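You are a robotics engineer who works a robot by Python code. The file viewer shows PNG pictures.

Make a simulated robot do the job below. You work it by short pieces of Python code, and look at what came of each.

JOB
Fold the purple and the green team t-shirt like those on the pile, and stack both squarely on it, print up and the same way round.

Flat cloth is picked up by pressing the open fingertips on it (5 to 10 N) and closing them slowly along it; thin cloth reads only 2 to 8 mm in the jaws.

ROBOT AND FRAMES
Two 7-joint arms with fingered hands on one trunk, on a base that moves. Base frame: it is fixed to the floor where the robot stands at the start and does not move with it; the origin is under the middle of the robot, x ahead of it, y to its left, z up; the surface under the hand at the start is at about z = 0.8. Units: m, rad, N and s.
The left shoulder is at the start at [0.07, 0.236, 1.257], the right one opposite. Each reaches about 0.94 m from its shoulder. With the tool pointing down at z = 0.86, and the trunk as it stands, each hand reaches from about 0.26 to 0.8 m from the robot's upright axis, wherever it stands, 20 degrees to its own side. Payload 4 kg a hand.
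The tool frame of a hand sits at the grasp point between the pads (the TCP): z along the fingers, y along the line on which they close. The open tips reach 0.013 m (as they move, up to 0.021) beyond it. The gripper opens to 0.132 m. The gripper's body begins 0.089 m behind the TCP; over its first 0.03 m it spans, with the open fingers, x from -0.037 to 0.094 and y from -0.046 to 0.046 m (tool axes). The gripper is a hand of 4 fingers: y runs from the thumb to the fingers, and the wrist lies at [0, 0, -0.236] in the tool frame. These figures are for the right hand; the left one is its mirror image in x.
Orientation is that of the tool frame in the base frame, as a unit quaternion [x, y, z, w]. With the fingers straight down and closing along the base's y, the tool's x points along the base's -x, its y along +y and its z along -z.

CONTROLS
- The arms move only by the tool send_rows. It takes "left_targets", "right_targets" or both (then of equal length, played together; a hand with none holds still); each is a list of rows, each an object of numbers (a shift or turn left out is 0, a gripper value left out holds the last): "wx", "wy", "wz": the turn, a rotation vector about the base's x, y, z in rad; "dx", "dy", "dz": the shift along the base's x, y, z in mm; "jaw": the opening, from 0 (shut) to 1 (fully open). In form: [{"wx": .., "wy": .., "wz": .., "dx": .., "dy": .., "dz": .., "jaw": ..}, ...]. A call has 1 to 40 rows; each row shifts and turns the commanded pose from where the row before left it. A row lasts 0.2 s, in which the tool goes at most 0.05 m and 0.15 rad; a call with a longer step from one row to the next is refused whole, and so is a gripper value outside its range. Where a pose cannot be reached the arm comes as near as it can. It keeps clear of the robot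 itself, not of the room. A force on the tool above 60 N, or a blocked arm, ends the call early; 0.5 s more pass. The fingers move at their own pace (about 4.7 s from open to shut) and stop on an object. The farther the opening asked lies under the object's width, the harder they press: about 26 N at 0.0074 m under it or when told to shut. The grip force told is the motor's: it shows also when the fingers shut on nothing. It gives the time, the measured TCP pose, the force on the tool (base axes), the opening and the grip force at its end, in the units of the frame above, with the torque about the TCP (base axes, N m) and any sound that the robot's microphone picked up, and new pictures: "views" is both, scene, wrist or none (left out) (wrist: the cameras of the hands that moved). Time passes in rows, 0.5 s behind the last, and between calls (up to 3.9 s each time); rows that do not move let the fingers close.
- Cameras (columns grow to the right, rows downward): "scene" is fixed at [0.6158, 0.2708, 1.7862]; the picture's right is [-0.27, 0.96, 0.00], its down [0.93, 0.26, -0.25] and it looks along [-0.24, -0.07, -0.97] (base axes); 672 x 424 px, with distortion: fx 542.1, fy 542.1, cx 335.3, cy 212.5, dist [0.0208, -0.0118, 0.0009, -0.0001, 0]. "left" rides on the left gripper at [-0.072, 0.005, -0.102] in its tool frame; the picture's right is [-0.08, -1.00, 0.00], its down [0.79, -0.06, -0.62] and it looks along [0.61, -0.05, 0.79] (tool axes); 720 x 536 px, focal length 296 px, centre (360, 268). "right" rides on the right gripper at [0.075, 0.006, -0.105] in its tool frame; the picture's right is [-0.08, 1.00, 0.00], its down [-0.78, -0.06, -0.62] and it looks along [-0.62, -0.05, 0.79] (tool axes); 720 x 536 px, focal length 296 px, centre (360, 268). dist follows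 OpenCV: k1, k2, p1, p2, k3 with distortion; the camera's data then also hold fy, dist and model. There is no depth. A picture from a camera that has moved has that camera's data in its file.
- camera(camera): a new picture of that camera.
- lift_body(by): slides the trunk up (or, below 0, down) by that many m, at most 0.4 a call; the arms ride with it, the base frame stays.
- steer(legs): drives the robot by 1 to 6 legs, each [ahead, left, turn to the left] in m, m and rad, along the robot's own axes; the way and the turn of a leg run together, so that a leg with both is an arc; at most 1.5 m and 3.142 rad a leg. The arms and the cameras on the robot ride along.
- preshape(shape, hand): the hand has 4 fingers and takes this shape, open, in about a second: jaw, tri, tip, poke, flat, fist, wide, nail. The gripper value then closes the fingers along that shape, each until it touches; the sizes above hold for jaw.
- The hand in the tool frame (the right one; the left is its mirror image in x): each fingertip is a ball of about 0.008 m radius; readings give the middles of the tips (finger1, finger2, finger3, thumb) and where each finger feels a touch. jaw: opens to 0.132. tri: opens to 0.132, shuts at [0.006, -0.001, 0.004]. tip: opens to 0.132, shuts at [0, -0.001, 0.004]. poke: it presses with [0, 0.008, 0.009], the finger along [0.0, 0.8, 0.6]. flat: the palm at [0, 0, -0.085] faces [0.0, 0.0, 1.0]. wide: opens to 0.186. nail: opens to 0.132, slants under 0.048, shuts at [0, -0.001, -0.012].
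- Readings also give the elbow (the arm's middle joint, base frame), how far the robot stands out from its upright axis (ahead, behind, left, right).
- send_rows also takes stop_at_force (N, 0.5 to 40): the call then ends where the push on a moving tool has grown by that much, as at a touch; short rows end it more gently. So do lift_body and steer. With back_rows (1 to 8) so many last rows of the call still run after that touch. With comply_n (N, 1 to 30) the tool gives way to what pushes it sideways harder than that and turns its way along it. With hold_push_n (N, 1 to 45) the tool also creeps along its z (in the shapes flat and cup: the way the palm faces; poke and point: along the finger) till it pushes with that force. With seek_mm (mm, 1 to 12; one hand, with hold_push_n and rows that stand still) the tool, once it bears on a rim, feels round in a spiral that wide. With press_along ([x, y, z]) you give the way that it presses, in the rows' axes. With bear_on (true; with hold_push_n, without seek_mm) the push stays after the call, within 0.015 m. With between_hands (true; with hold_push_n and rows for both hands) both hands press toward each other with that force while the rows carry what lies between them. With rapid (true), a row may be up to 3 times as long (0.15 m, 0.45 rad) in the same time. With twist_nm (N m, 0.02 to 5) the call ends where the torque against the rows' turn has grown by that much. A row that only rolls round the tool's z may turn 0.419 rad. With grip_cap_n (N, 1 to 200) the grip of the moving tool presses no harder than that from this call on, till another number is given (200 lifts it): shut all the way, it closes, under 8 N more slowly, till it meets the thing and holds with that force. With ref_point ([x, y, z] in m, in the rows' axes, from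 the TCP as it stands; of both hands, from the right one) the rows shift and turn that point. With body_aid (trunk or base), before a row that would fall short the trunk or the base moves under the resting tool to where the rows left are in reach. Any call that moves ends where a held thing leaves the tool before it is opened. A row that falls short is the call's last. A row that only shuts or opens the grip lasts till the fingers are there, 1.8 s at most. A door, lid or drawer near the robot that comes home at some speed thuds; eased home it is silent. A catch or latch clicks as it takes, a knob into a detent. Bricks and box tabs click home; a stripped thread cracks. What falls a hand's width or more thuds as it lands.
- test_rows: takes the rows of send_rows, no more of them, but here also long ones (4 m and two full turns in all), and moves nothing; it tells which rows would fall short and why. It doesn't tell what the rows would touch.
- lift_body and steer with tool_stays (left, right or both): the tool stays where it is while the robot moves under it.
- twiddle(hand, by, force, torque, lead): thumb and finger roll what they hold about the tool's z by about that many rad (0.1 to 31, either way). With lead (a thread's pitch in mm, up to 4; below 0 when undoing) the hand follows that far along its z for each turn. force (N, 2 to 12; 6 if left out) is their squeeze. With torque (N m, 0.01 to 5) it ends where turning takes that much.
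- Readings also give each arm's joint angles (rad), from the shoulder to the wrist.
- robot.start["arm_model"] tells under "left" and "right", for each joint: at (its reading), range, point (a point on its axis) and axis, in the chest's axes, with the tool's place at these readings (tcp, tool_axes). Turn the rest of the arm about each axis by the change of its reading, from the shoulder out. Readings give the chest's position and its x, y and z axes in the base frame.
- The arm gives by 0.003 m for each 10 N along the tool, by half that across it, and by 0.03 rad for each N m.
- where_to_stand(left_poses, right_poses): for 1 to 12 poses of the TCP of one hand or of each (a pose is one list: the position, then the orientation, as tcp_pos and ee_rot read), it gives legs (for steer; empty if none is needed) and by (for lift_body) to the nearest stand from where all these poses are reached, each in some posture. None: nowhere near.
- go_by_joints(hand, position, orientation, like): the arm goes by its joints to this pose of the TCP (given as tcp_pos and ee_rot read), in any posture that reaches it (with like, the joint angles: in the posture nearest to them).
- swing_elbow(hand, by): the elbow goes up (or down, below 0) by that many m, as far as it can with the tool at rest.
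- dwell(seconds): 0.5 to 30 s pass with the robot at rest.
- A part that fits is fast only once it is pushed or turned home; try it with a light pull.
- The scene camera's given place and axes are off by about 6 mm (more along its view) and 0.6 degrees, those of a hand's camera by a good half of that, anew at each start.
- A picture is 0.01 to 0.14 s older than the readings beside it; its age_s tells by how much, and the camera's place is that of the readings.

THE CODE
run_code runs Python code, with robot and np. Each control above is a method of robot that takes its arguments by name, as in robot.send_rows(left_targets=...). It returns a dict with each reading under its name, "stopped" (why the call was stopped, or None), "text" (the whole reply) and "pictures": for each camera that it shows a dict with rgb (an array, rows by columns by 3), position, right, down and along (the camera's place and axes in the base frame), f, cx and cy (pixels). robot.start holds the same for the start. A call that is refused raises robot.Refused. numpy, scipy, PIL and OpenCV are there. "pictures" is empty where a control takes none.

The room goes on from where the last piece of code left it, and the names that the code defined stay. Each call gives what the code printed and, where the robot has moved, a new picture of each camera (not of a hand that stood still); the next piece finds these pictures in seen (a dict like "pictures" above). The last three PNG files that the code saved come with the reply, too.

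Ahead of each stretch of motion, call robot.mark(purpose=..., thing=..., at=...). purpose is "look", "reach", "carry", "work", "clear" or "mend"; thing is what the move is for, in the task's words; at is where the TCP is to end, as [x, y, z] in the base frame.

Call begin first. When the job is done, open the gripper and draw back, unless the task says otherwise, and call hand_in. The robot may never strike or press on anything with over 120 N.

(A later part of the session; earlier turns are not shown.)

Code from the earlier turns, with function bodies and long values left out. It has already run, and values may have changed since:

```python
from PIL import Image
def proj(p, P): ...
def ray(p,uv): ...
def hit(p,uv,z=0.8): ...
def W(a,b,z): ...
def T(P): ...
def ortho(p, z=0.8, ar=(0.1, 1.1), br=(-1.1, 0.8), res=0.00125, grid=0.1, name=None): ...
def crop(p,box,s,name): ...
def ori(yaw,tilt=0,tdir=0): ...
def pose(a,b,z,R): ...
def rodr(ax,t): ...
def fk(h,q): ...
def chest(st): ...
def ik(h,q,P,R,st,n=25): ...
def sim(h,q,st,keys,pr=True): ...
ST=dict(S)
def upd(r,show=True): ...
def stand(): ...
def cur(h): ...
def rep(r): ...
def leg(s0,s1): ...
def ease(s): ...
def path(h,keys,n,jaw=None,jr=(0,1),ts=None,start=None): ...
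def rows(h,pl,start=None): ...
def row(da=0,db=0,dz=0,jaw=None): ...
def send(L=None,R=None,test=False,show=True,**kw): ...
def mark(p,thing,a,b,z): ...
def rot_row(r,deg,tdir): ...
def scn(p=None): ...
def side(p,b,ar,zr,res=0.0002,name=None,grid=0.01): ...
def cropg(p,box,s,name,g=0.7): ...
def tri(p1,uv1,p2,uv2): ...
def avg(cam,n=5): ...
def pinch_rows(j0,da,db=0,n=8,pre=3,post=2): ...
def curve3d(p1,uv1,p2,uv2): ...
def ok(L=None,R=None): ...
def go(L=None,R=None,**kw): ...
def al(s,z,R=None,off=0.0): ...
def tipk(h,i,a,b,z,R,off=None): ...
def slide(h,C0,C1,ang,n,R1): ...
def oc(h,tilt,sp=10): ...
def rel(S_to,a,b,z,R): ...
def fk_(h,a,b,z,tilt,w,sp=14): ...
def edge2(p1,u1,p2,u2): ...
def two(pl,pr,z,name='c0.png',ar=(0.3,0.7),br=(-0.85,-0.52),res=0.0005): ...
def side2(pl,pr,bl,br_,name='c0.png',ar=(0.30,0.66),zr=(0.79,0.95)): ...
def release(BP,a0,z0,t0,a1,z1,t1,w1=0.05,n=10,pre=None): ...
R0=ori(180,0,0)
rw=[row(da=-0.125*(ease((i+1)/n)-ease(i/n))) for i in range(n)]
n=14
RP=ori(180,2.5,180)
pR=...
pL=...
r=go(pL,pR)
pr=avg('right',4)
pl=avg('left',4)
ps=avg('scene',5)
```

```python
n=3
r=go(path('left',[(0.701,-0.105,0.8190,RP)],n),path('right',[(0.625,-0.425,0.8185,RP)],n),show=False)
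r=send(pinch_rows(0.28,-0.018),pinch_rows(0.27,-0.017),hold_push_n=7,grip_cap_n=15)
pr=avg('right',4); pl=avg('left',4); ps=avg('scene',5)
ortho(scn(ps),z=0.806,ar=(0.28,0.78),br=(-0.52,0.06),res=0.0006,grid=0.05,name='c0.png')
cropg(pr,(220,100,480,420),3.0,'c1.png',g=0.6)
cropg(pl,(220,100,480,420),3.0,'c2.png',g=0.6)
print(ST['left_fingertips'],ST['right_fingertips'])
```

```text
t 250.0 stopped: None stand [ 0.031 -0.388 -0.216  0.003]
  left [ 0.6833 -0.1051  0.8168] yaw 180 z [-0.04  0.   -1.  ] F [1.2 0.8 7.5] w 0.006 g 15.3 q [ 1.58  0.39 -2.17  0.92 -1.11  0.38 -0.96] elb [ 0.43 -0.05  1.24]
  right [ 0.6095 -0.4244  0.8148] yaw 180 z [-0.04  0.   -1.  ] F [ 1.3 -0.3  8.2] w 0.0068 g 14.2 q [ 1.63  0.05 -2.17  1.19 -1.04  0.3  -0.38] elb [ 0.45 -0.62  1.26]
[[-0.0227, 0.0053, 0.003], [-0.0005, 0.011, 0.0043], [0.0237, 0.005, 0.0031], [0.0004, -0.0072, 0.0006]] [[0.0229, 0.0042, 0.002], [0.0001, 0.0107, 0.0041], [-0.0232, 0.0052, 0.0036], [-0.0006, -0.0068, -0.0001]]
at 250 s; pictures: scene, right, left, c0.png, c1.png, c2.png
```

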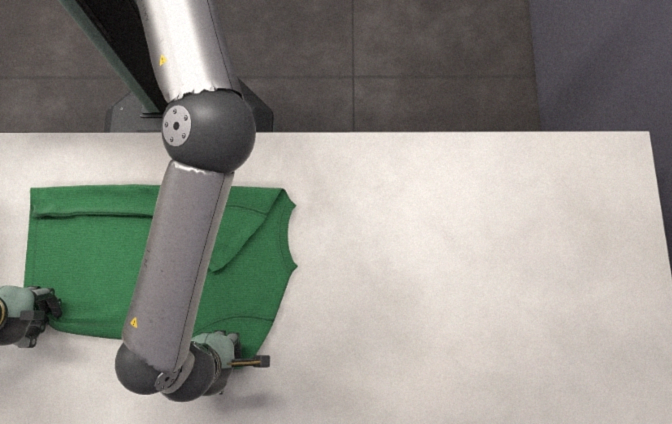

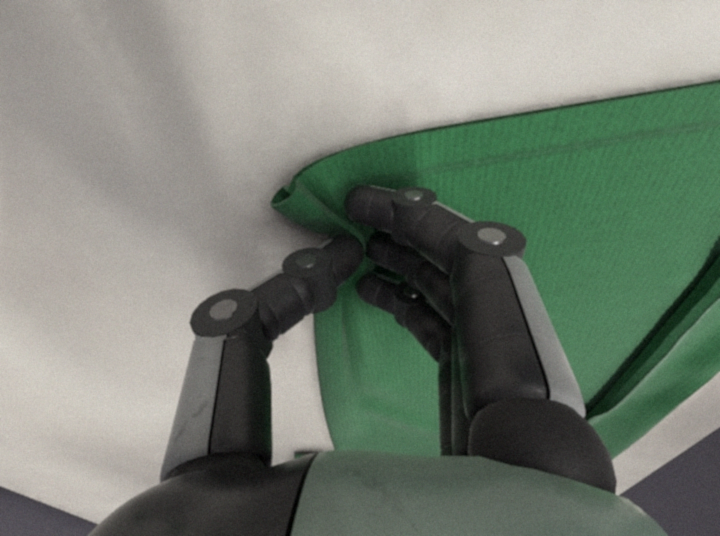

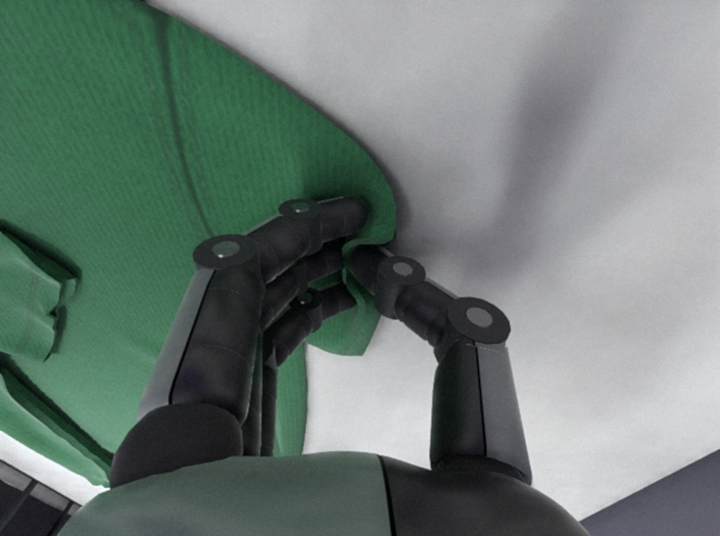

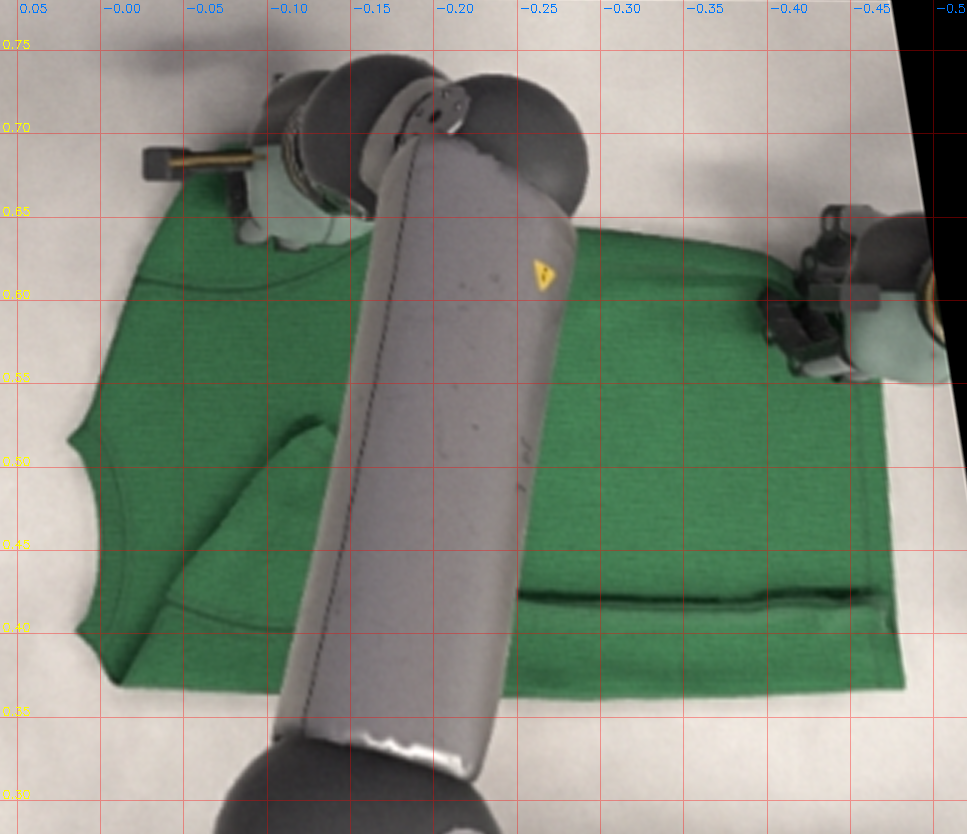

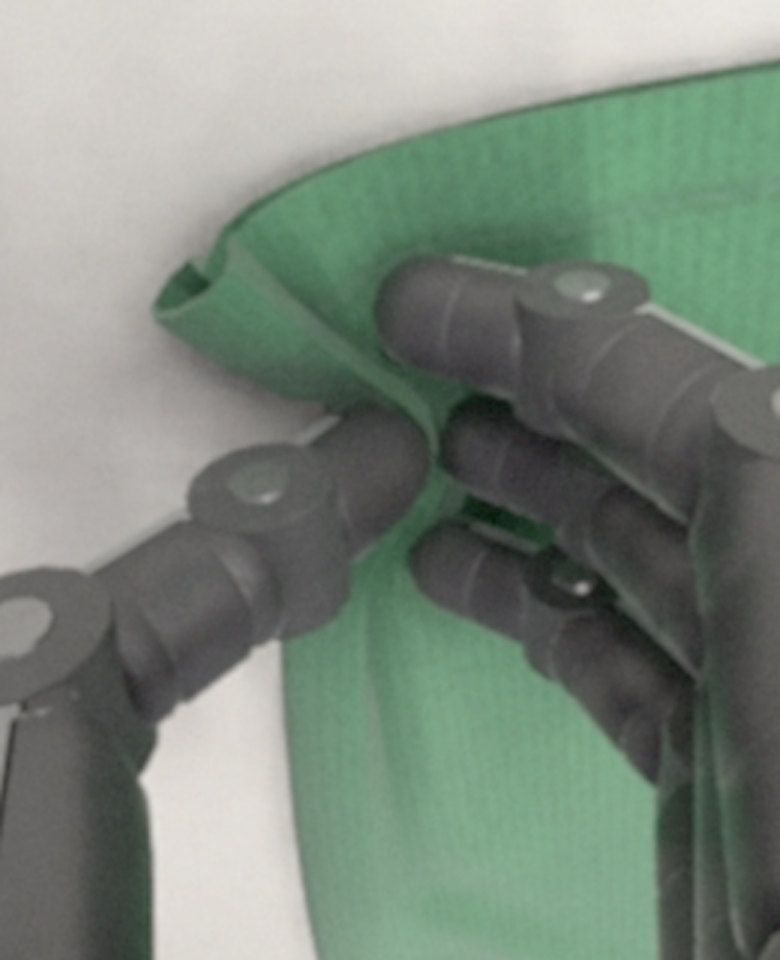

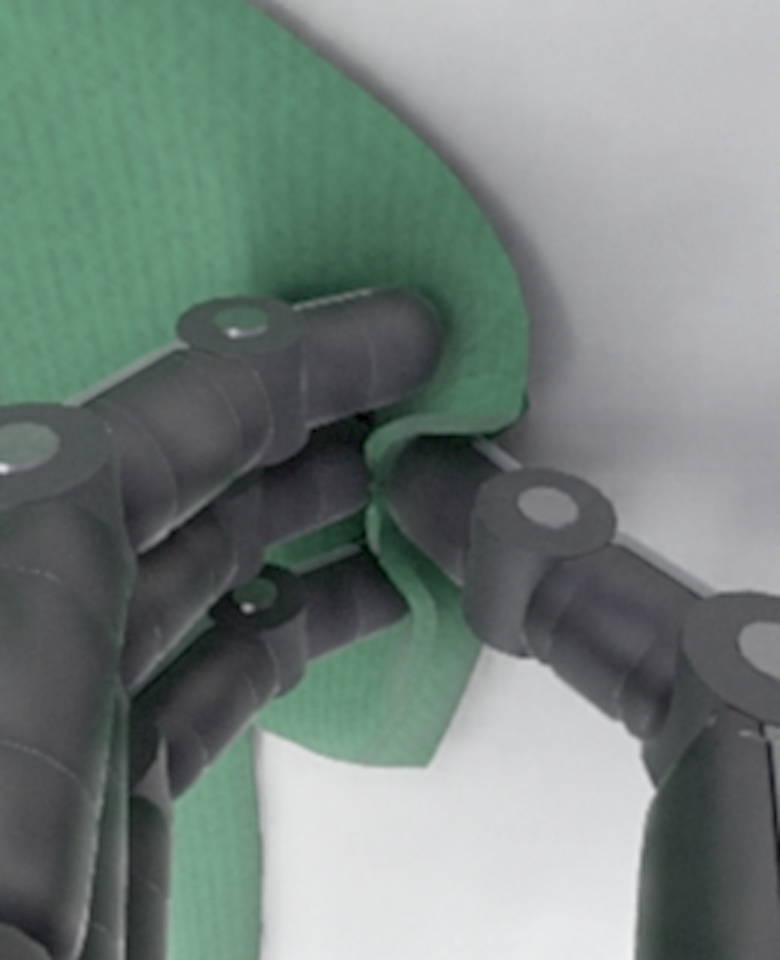

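```python
n=20
ts=[0,0.18,0.43,0.67,0.88,1]
pL=path('left',[(0.660,-0.105,0.858,ori(180,2,0)),(0.602,-0.105,0.900,ori(180,10,0)),(0.538,-0.105,0.899,ori(180,19,0)),(0.489,-0.105,0.868,ori(180,26,0)),(0.468,-0.105,0.843,ori(180,30,0))],n,ts=ts)
pR=path('right',[(0.601,-0.425,0.834,ori(180,1,0)),(0.580,-0.426,0.850,ori(180,7,0)),(0.556,-0.427,0.851,ori(180,13,0)),(0.537,-0.427,0.842,ori(180,18,0)),(0.529,-0.427,0.834,ori(180,20,0))],n,ts=ts)
mark('work','green t-shirt: far side fold',0.468,-0.105,0.843)
r=go(pL,pR)
pr=avg('right',4); pl=avg('left',4); ps=avg('scene',5)
ortho(scn(ps),z=0.808,ar=(0.28,0.68),br=(-0.52,0.06),res=0.0006,grid=0.05,name='c0.png')
cropg(pr,(220,80,480,460),2.8,'c1.png',g=0.6)
cropg(pl,(220,100,540,460),2.8,'c2.png',g=0.6)
```

```text
t 255.1 stopped: None stand [ 0.031 -0.388 -0.216  0.001]
  left [ 0.4662 -0.1055  0.8399] yaw -180 z [ 0.5  -0.   -0.87] F [-0.6  0.6  0.1] w 0.0008 g 15.1 q [ 1.54  1.22 -2.14  2.35 -0.74 -0.83 -0.76] elb [0.24 0.16 1.24]
  right [ 0.5279 -0.4278  0.8308] yaw -180 z [ 0.34 -0.01 -0.94] F [-0.3 -0.  -0.8] w 0.0 g 15.1 q [ 1.71  0.18 -2.15  1.89 -1.03 -0.39  0.1 ] elb [ 0.44 -0.66  1.29]
at 255 s; pictures: scene, right, left, c0.png, c1.png, c2.png
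```

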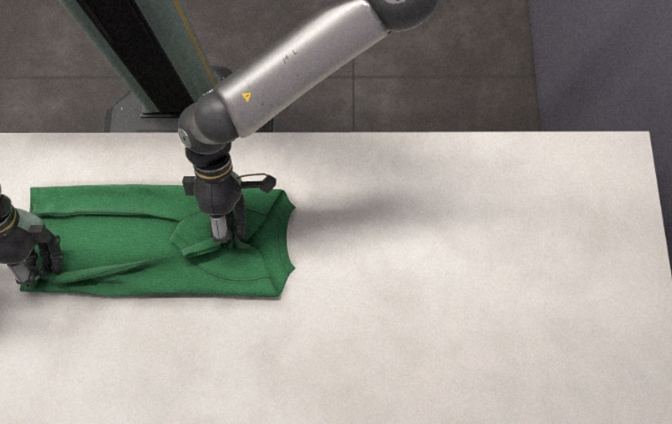

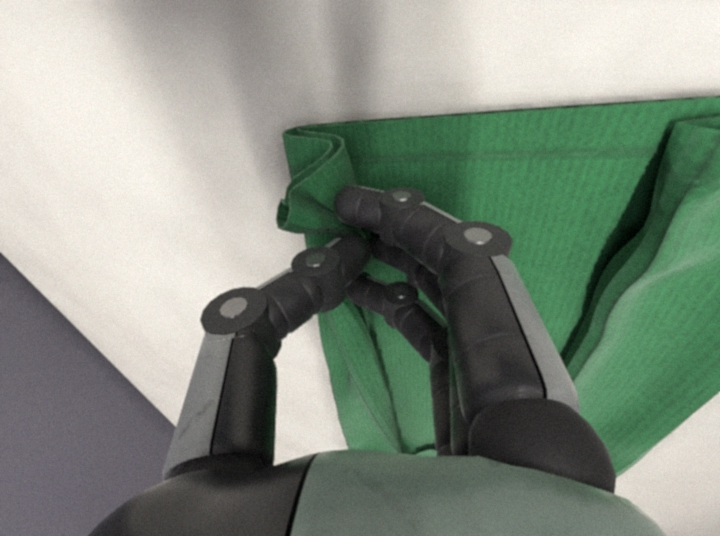

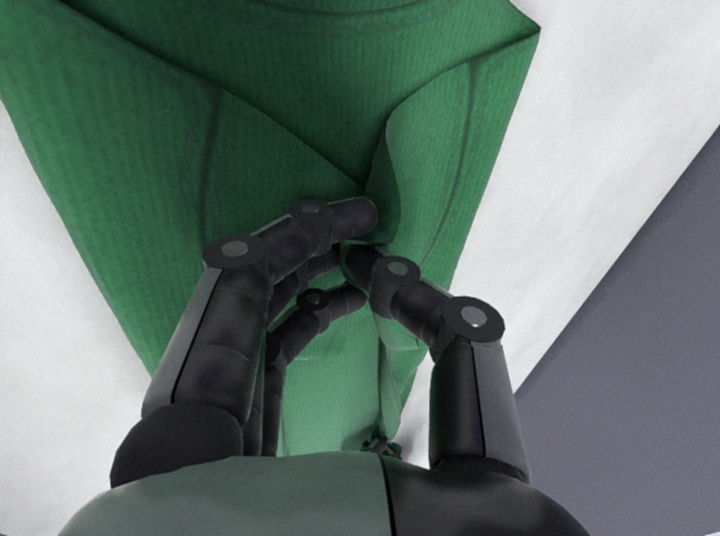

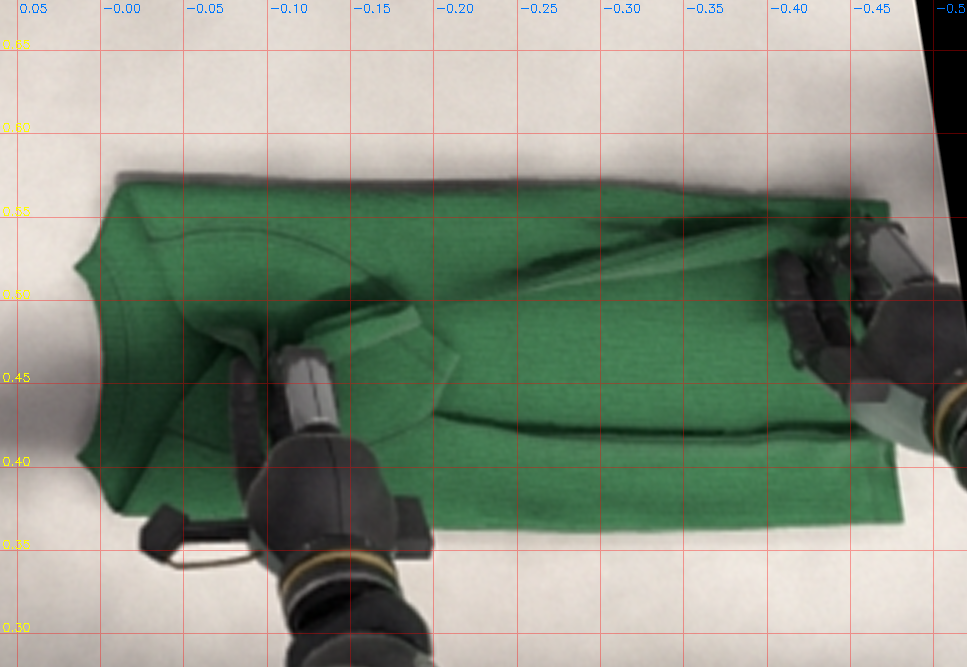

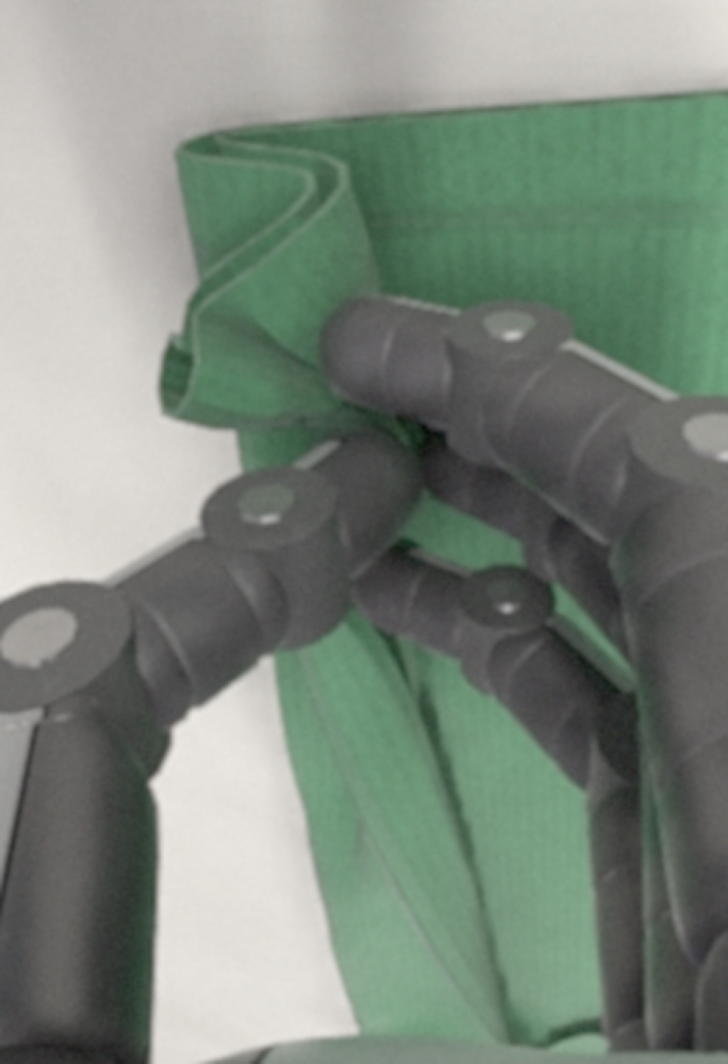

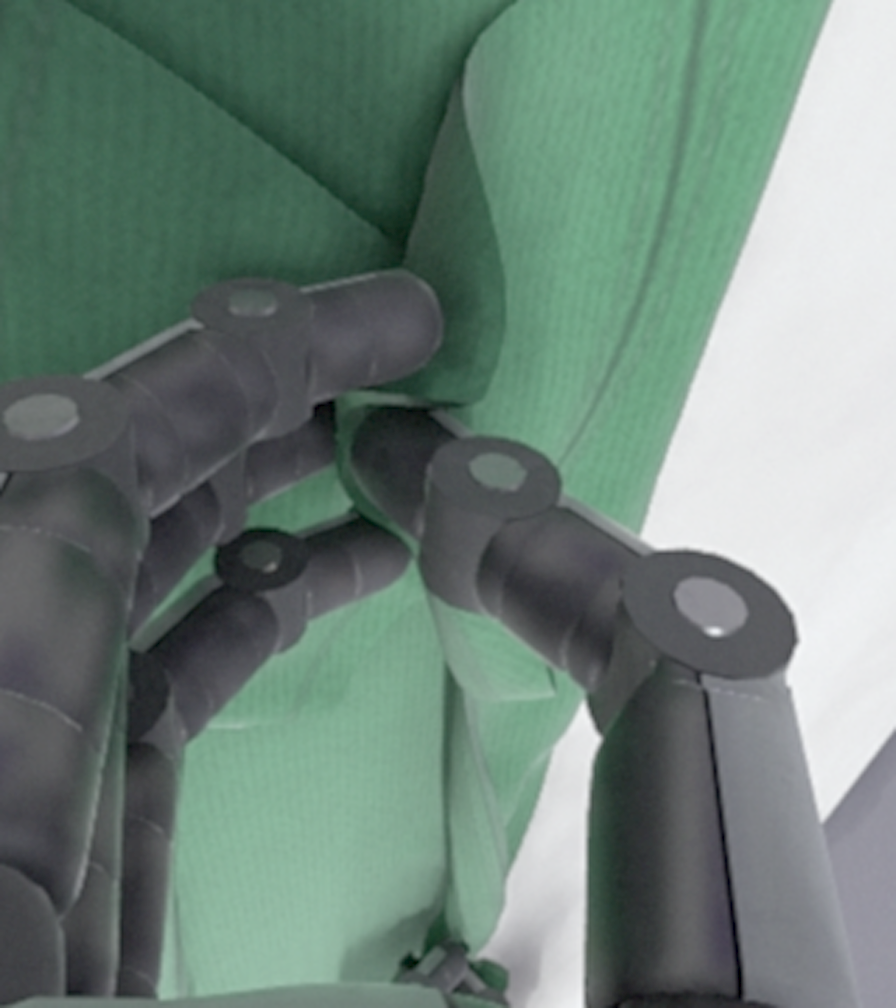

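```python
n=9
kR=tipk('right',1,0.517,-0.430,0.828,ori(180,2,180),off=[0,0.008+0.023,0.005])
pR=path('right',[(0.528,-0.428,0.833,ori(180,14,0)),kR],n,ts=[0,0.35,1])
jR=[None,None,0.04,0.10,0.17,0.24,0.31,0.35,0.35]
pR=[(p,r_,j) for (p,r_,_),j in zip(pR,jR)]
pL=path('left',[(0.456,-0.105,0.836,None),(0.454,-0.105,0.8265,ori(180,29,0))],n)
mark('work','green t-shirt: far side fold',0.454,-0.105,0.8265)
r=go(pL,pR)
pr=avg('right',5); pl=avg('left',4); ps=avg('scene',5)
ortho(scn(ps),z=0.808,ar=(0.28,0.68),br=(-0.52,0.06),res=0.0006,grid=0.05,name='c0.png')
cropg(pr,(240,80,500,460),2.8,'c1.png',g=0.6)
cropg(pl,(320,340,440,460),8,'c2.png',g=0.6)
for h in ['left','right']:
    P,R=cur(h); print(h,[T(P+R.apply(t)).round(4) for t in ST[h+'_fingertips']])
```

```text
t 257.7 stopped: None stand [ 0.031 -0.388 -0.216  0.001]
  left [ 0.454  -0.1045  0.8263] yaw -180 z [ 0.49  0.   -0.87] F [-0.3  0.7  0.2] w 0.0008 g 14.8 q [ 1.5   1.22 -2.15  2.35 -0.69 -0.87 -0.8 ] elb [0.24 0.16 1.23]
  right [ 0.5479 -0.43    0.832 ] yaw 180 z [-0.03 -0.   -1.  ] F [-0.2 -0.2  0. ] w 0.0424 g 0.1 q [ 1.68  0.17 -2.1   1.54 -1.07  0.15 -0.2 ] elb [ 0.44 -0.66  1.28]
left [array([ 0.4537, -0.0815,  0.8235]), array([ 0.4455, -0.1043,  0.8142]), array([ 0.4539, -0.1276,  0.8238]), array([ 0.4585, -0.1047,  0.8272])]
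right [array([ 0.5184, -0.4528,  0.8278]), array([ 0.5177, -0.4295,  0.8281]), array([ 0.5181, -0.4073,  0.8277]), array([ 0.5786, -0.4307,  0.8275])]
at 258 s; pictures: scene, right, left, c0.png, c1.png, c2.png
```

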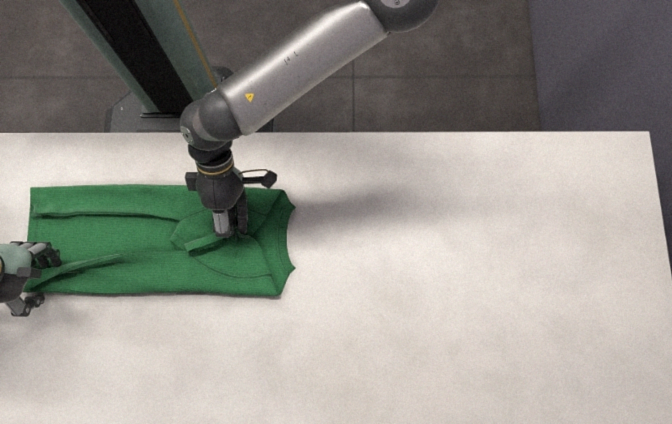

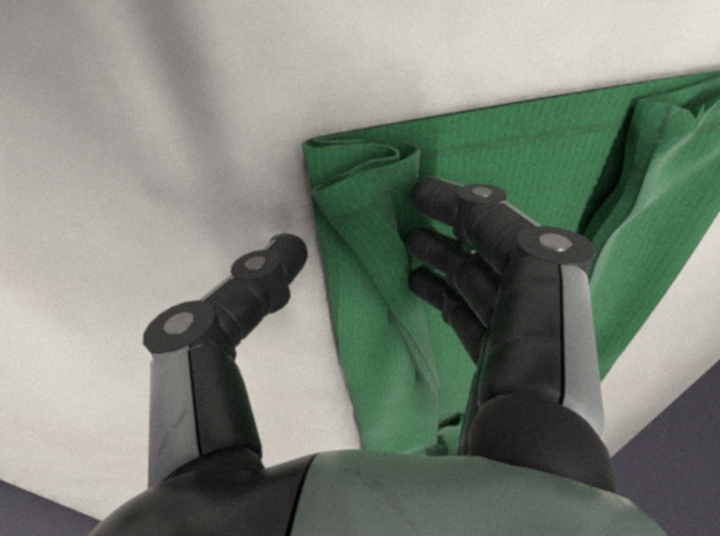

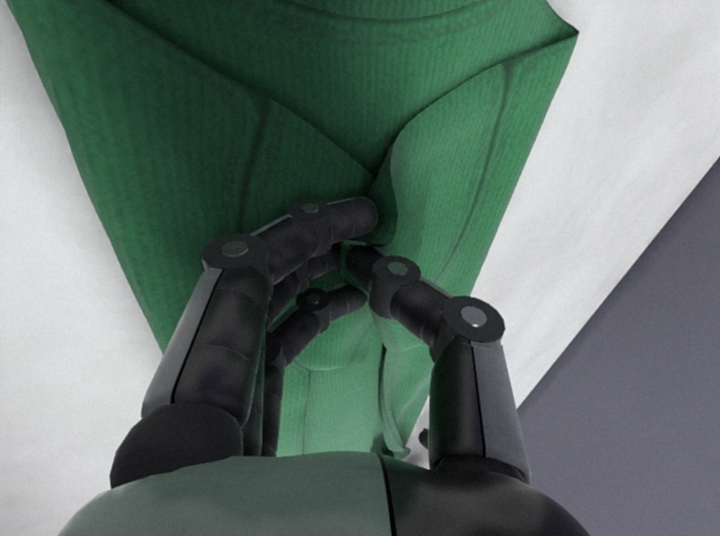

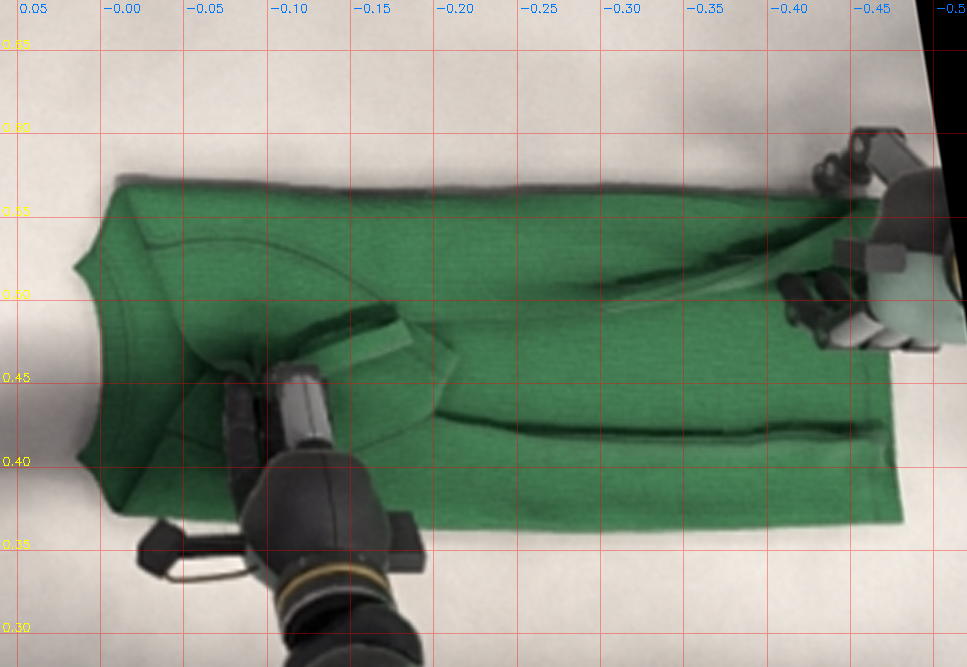

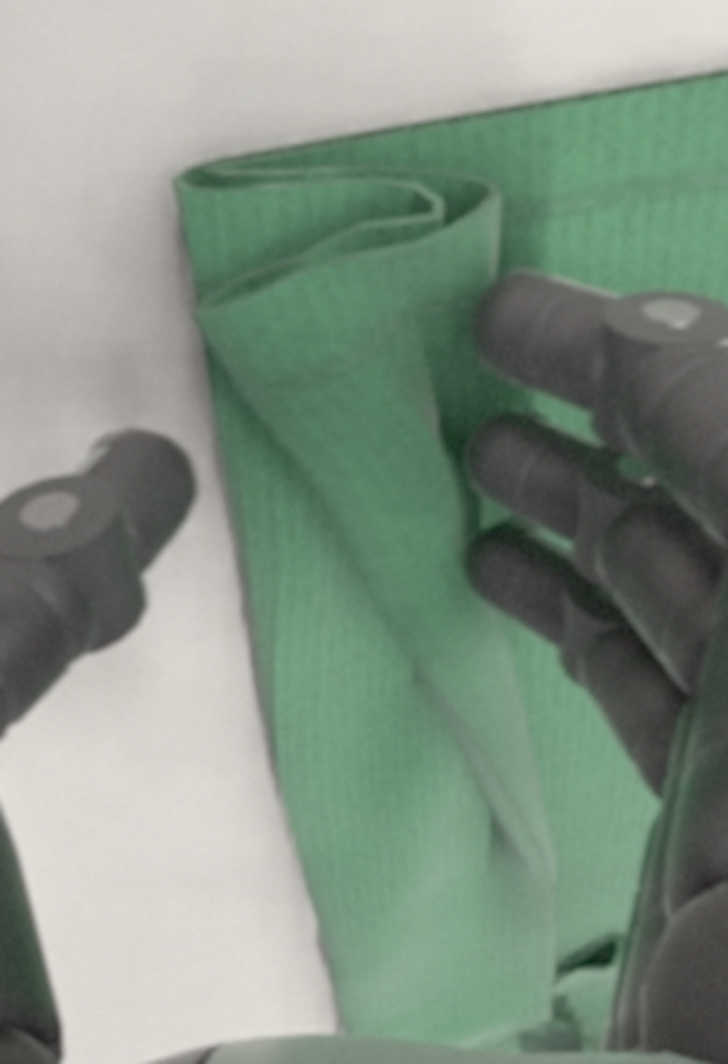

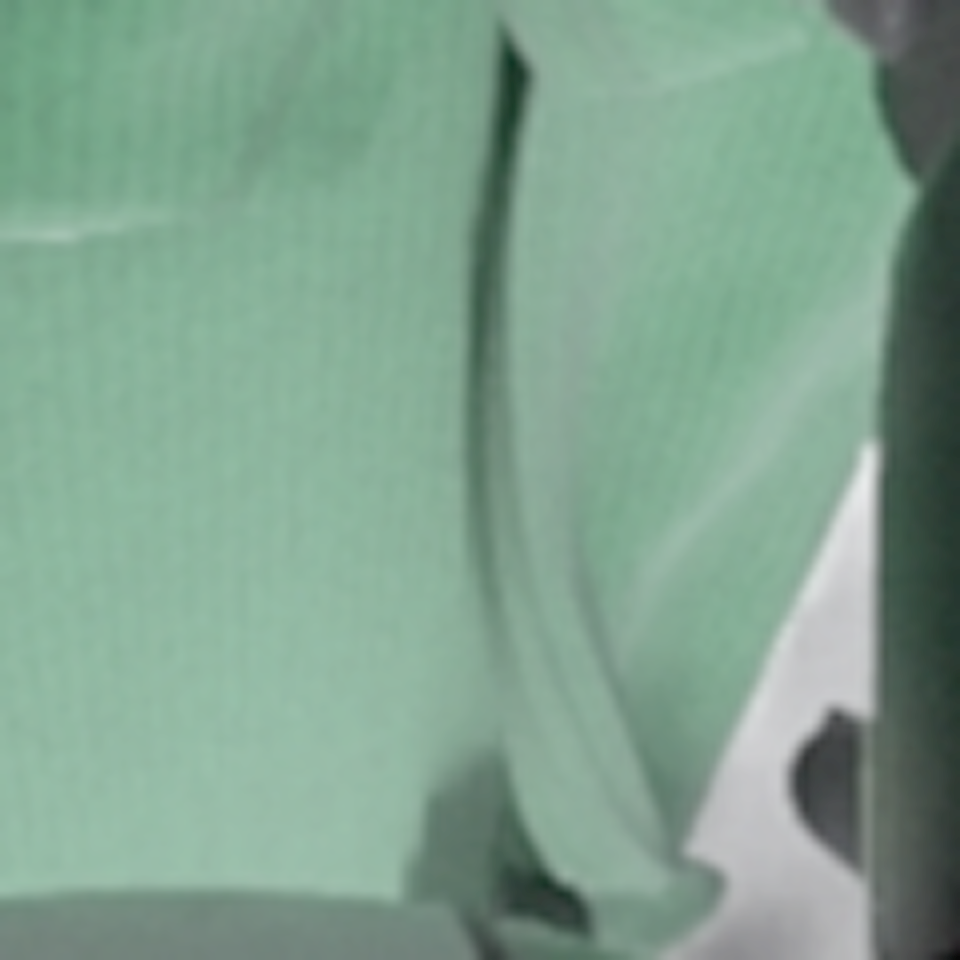

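```python
ps=avg('scene',10)
cropg(ps,(15,235,135,310),9,'c0.png',g=0.6)
S=scn(ps)
for u in [(311.4,193.6),(333,230),(354,262),(390,319),(405,346),(418.6,369),(436,392),(304,145),(417,148),(410,260),(425,320)]:
    print(u)
    for z in (0.81,0.82,0.83,0.84):
        X=hit(pr,u,z); print('   ',T(X).round(3),((proj(pl,X)-[320,340])*8).round(0),((proj(S,X)-[15,235])*9).round(0))
```

```text
(311.4, 193.6)
    [ 0.567 -0.45   0.81 ] [700. 798.] [145. 539.]
    [ 0.565 -0.454  0.82 ] [723. 872.] [ 96. 524.]
    [ 0.564 -0.459  0.83 ] [746. 948.] [ 47. 509.]
    [ 0.562 -0.463  0.84 ] [ 770. 1026.] [ -4. 494.]
(333, 230)
    [ 0.56 -0.43  0.81] [687. 767.] [251. 503.]
    [ 0.559 -0.436  0.82 ] [711. 846.] [195. 491.]
    [ 0.558 -0.442  0.83 ] [736. 927.] [138. 478.]
    [ 0.556 -0.448  0.84 ] [ 761. 1009.] [ 80. 466.]
(354, 262)
    [ 0.552 -0.41   0.81 ] [666. 735.] [362. 460.]
    [ 0.551 -0.417  0.82 ] [693. 819.] [299. 450.]
    [ 0.551 -0.425  0.83 ] [720. 905.] [234. 441.]
    [ 0.55  -0.432  0.84 ] [748. 992.] [168. 432.]
(390, 319)
    [ 0.534 -0.363  0.81 ] [617. 646.] [613. 367.]
    [ 0.534 -0.374  0.82 ] [650. 747.] [532. 364.]
    [ 0.535 -0.385  0.83 ] [684. 847.] [450. 361.]
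    [ 0.536 -0.396  0.84 ] [717. 947.] [367. 359.]
(405, 346)
    [ 0.524 -0.334  0.81 ] [590. 578.] [762. 318.]
    [ 0.525 -0.348  0.82 ] [628. 691.] [672. 318.]
    [ 0.527 -0.361  0.83 ] [665. 802.] [580. 319.]
    [ 0.529 -0.374  0.84 ] [702. 912.] [485. 320.]
(418.6, 369)
    [ 0.513 -0.305  0.81 ] [554. 500.] [913. 265.]
    [ 0.516 -0.321  0.82 ] [598. 628.] [813. 270.]
    [ 0.518 -0.337  0.83 ] [641. 753.] [710. 274.]
    [ 0.521 -0.352  0.84 ] [682. 874.] [605. 278.]
(436, 392)
    [ 0.498 -0.271  0.81 ] [480. 401.] [1094.  188.]
    [ 0.502 -0.289  0.82 ] [535. 551.] [982. 198.]
    [ 0.505 -0.307  0.83 ] [589. 695.] [867. 208.]
    [ 0.509 -0.326  0.84 ] [639. 832.] [749. 218.]
(304, 145)
    [ 0.566 -0.471  0.81 ] [675. 853.] [ 37. 535.]
    [ 0.565 -0.474  0.82 ] [698. 922.] [ -4. 521.]
    [ 0.563 -0.477  0.83 ] [722. 992.] [-45. 506.]
    [ 0.561 -0.479  0.84 ] [ 747. 1065.] [-88. 491.]
(417, 148)
    [ 0.52  -0.466  0.81 ] [451. 983.] [100. 301.]
    [ 0.522 -0.469  0.82 ] [ 491. 1046.] [ 55. 303.]
    [ 0.524 -0.472  0.83 ] [ 532. 1111.] [  9. 305.]
    [ 0.526 -0.475  0.84 ] [ 574. 1177.] [-38. 307.]
(410, 260)
    [ 0.522 -0.408  0.81 ] [505. 827.] [392. 309.]
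    [ 0.524 -0.415  0.82 ] [545. 908.] [327. 310.]
    [ 0.525 -0.423  0.83 ] [585. 989.] [260. 311.]
    [ 0.527 -0.431  0.84 ] [ 625. 1071.] [193. 313.]
(425, 320)
    [ 0.511 -0.359  0.81 ] [485. 712.] [643. 256.]
    [ 0.514 -0.371  0.82 ] [531. 810.] [562. 261.]
    [ 0.517 -0.382  0.83 ] [576. 908.] [478. 266.]
    [ 0.519 -0.393  0.84 ] [ 620. 1004.] [392. 271.]
at 262 s; pictures: c0.png
```

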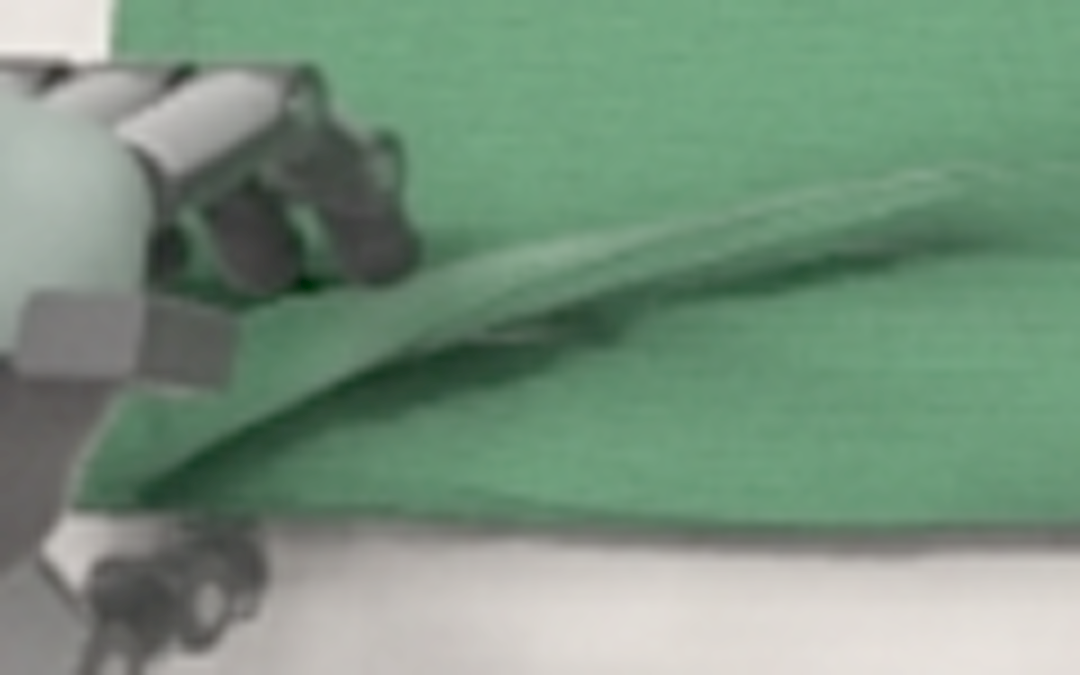

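```python
n=16
RT_=ori(180,12,180); off=[0,-0.010-0.033,0.004]
ks=[tipk('right',3,0.572,-0.398,0.826,ori(180,9,180),off),tipk('right',3,0.537,-0.392,0.8225,RT_,off),tipk('right',3,0.524,-0.412,0.832,RT_,off),tipk('right',3,0.507,-0.432,0.836,RT_,off),tipk('right',3,0.492,-0.440,0.826,RT_,off)]
pR=path('right',ks,n,jaw=0.5)
mark('work','green t-shirt: smooth the far side',*ks[-1][:3])
r=go([row(dz=-0.0025)]+[row()]*(n-1),rows('right',pR))
pr=avg('right',5); pl=avg('left',4); ps=avg('scene',5)
ortho(scn(ps),z=0.808,ar=(0.28,0.68),br=(-0.52,0.06),res=0.0006,grid=0.05,name='c0.png')
```

```text
t 265.6 stopped: None stand [ 0.031 -0.388 -0.216  0.   ]
  left [ 0.454  -0.1052  0.824 ] yaw -180 z [ 0.49  0.   -0.87] F [-0.2  1.2  2.3] w 0.0008 g 15.1 q [ 1.49  1.22 -2.15  2.34 -0.68 -0.87 -0.81] elb [0.24 0.16 1.23]
  right [ 0.4506 -0.4396  0.8381] yaw -180 z [-0.2  -0.   -0.98] F [-0.2  0.2  0.7] w 0.0656 g 0.0 q [ 1.67  0.25 -2.05  1.76 -1.12  0.21 -0.09] elb [ 0.44 -0.68  1.28]
at 266 s; pictures: scene, right, c0.png
```

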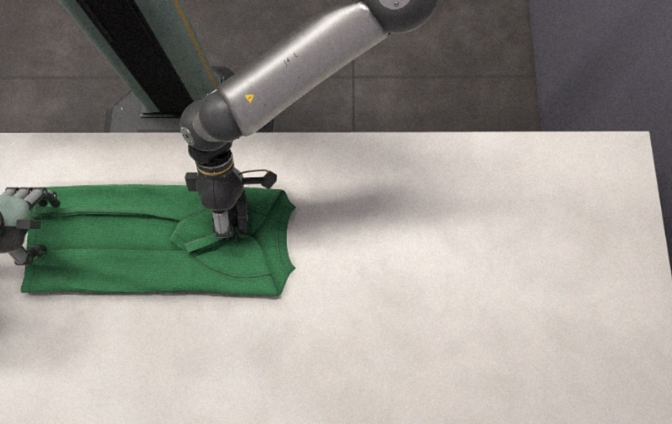

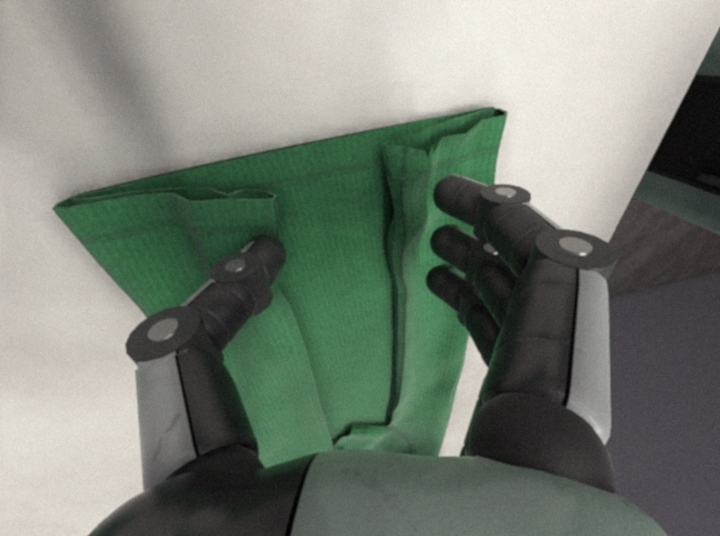

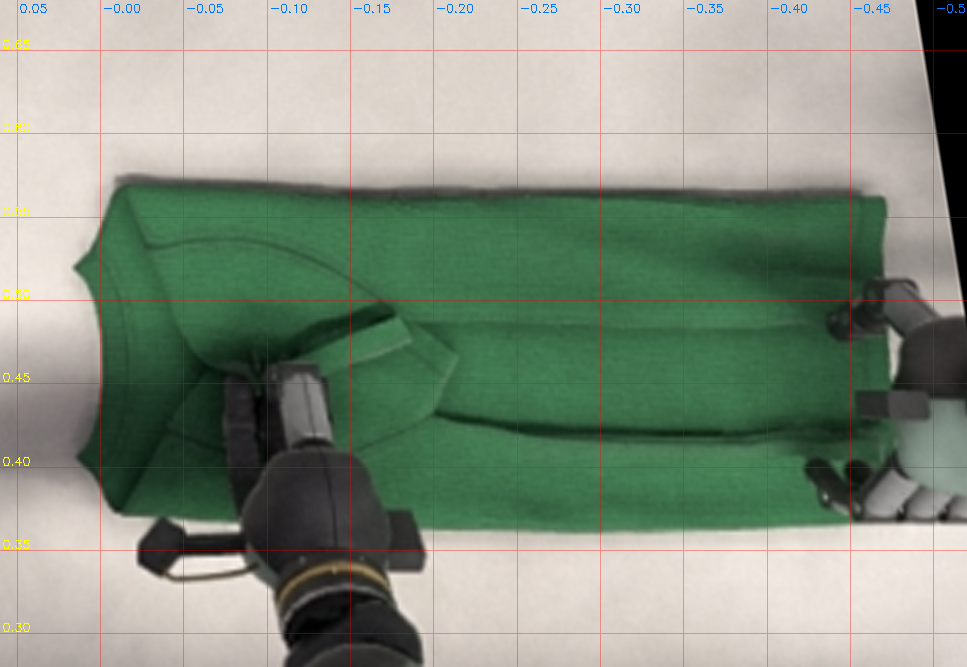

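```python
n=12
RH=ori(180,1.2,180)
pR=path('right',[(0.451,-0.432,0.850,ori(180,10,180)),(0.456,-0.345,0.850,ori(180,3,180)),(0.458,-0.327,0.836,RH),(0.458,-0.325,0.8182,RH)],n,jaw=0.6)
kL=tipk('left',1,0.440,-0.107,0.829,ori(180,3,0),off=[0,0.008+0.024,0.005])
pL=path('left',[(0.455,-0.105,0.829,ori(180,22,0)),kL],n,ts=[0,0.4,1])
jL=[None,None,None,None,0.04,0.10,0.17,0.24,0.31,0.37,0.37,0.37]
pL=[(p,r_,j) for (p,r_,_),j in zip(pL,jL)]
mark('clear','green t-shirt: far sleeve',*kL[:3])
r=go(pL,pR)
pr=avg('right',5); pl=avg('left',5); ps=avg('scene',8)
ortho(scn(ps),z=0.815,ar=(0.32,0.62),br=(-0.3,0.05),res=0.0004,grid=0.05,name='c0.png')
cropg(pl,(220,100,500,420),3.2,'c1.png',g=0.6)
cropg(pr,(240,340,480,470),4.5,'c2.png',g=0.6)
for h in ['left','right']:
    P,R=cur(h); print(h,[T(P+R.apply(t)).round(4) for t in ST[h+'_fingertips']])
```

```text
t 268.5 stopped: None stand [ 0.031 -0.388 -0.216  0.003]
  left [ 0.4726 -0.1071  0.8358] yaw -180 z [ 0.05 -0.   -1.  ] F [-0.7  0.8  0.1] w 0.0476 g 0.0 q [ 1.64  0.97 -2.03  2.04 -1.16 -0.19 -0.53] elb [0.32 0.12 1.26]
  right [ 0.458  -0.3257  0.8194] yaw -180 z [-0.03  0.   -1.  ] F [-0.4 -0.5  1.9] w 0.0784 g 0.0 q [ 1.61 -0.04 -2.03  1.61 -1.1   0.05  0.07] elb [ 0.44 -0.58  1.26]
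left [array([ 0.4418, -0.0848,  0.829 ]), array([ 0.4408, -0.1071,  0.8292]), array([ 0.4408, -0.1303,  0.8292]), array([ 0.5072, -0.1073,  0.8337])]
right [array([ 0.4107, -0.3487,  0.8152]), array([ 0.41  , -0.326 ,  0.8156]), array([ 0.4104, -0.3034,  0.8161]), array([ 0.5084, -0.3246,  0.8144])]
at 268 s; pictures: scene, right, left, c0.png, c1.png, c2.png
```

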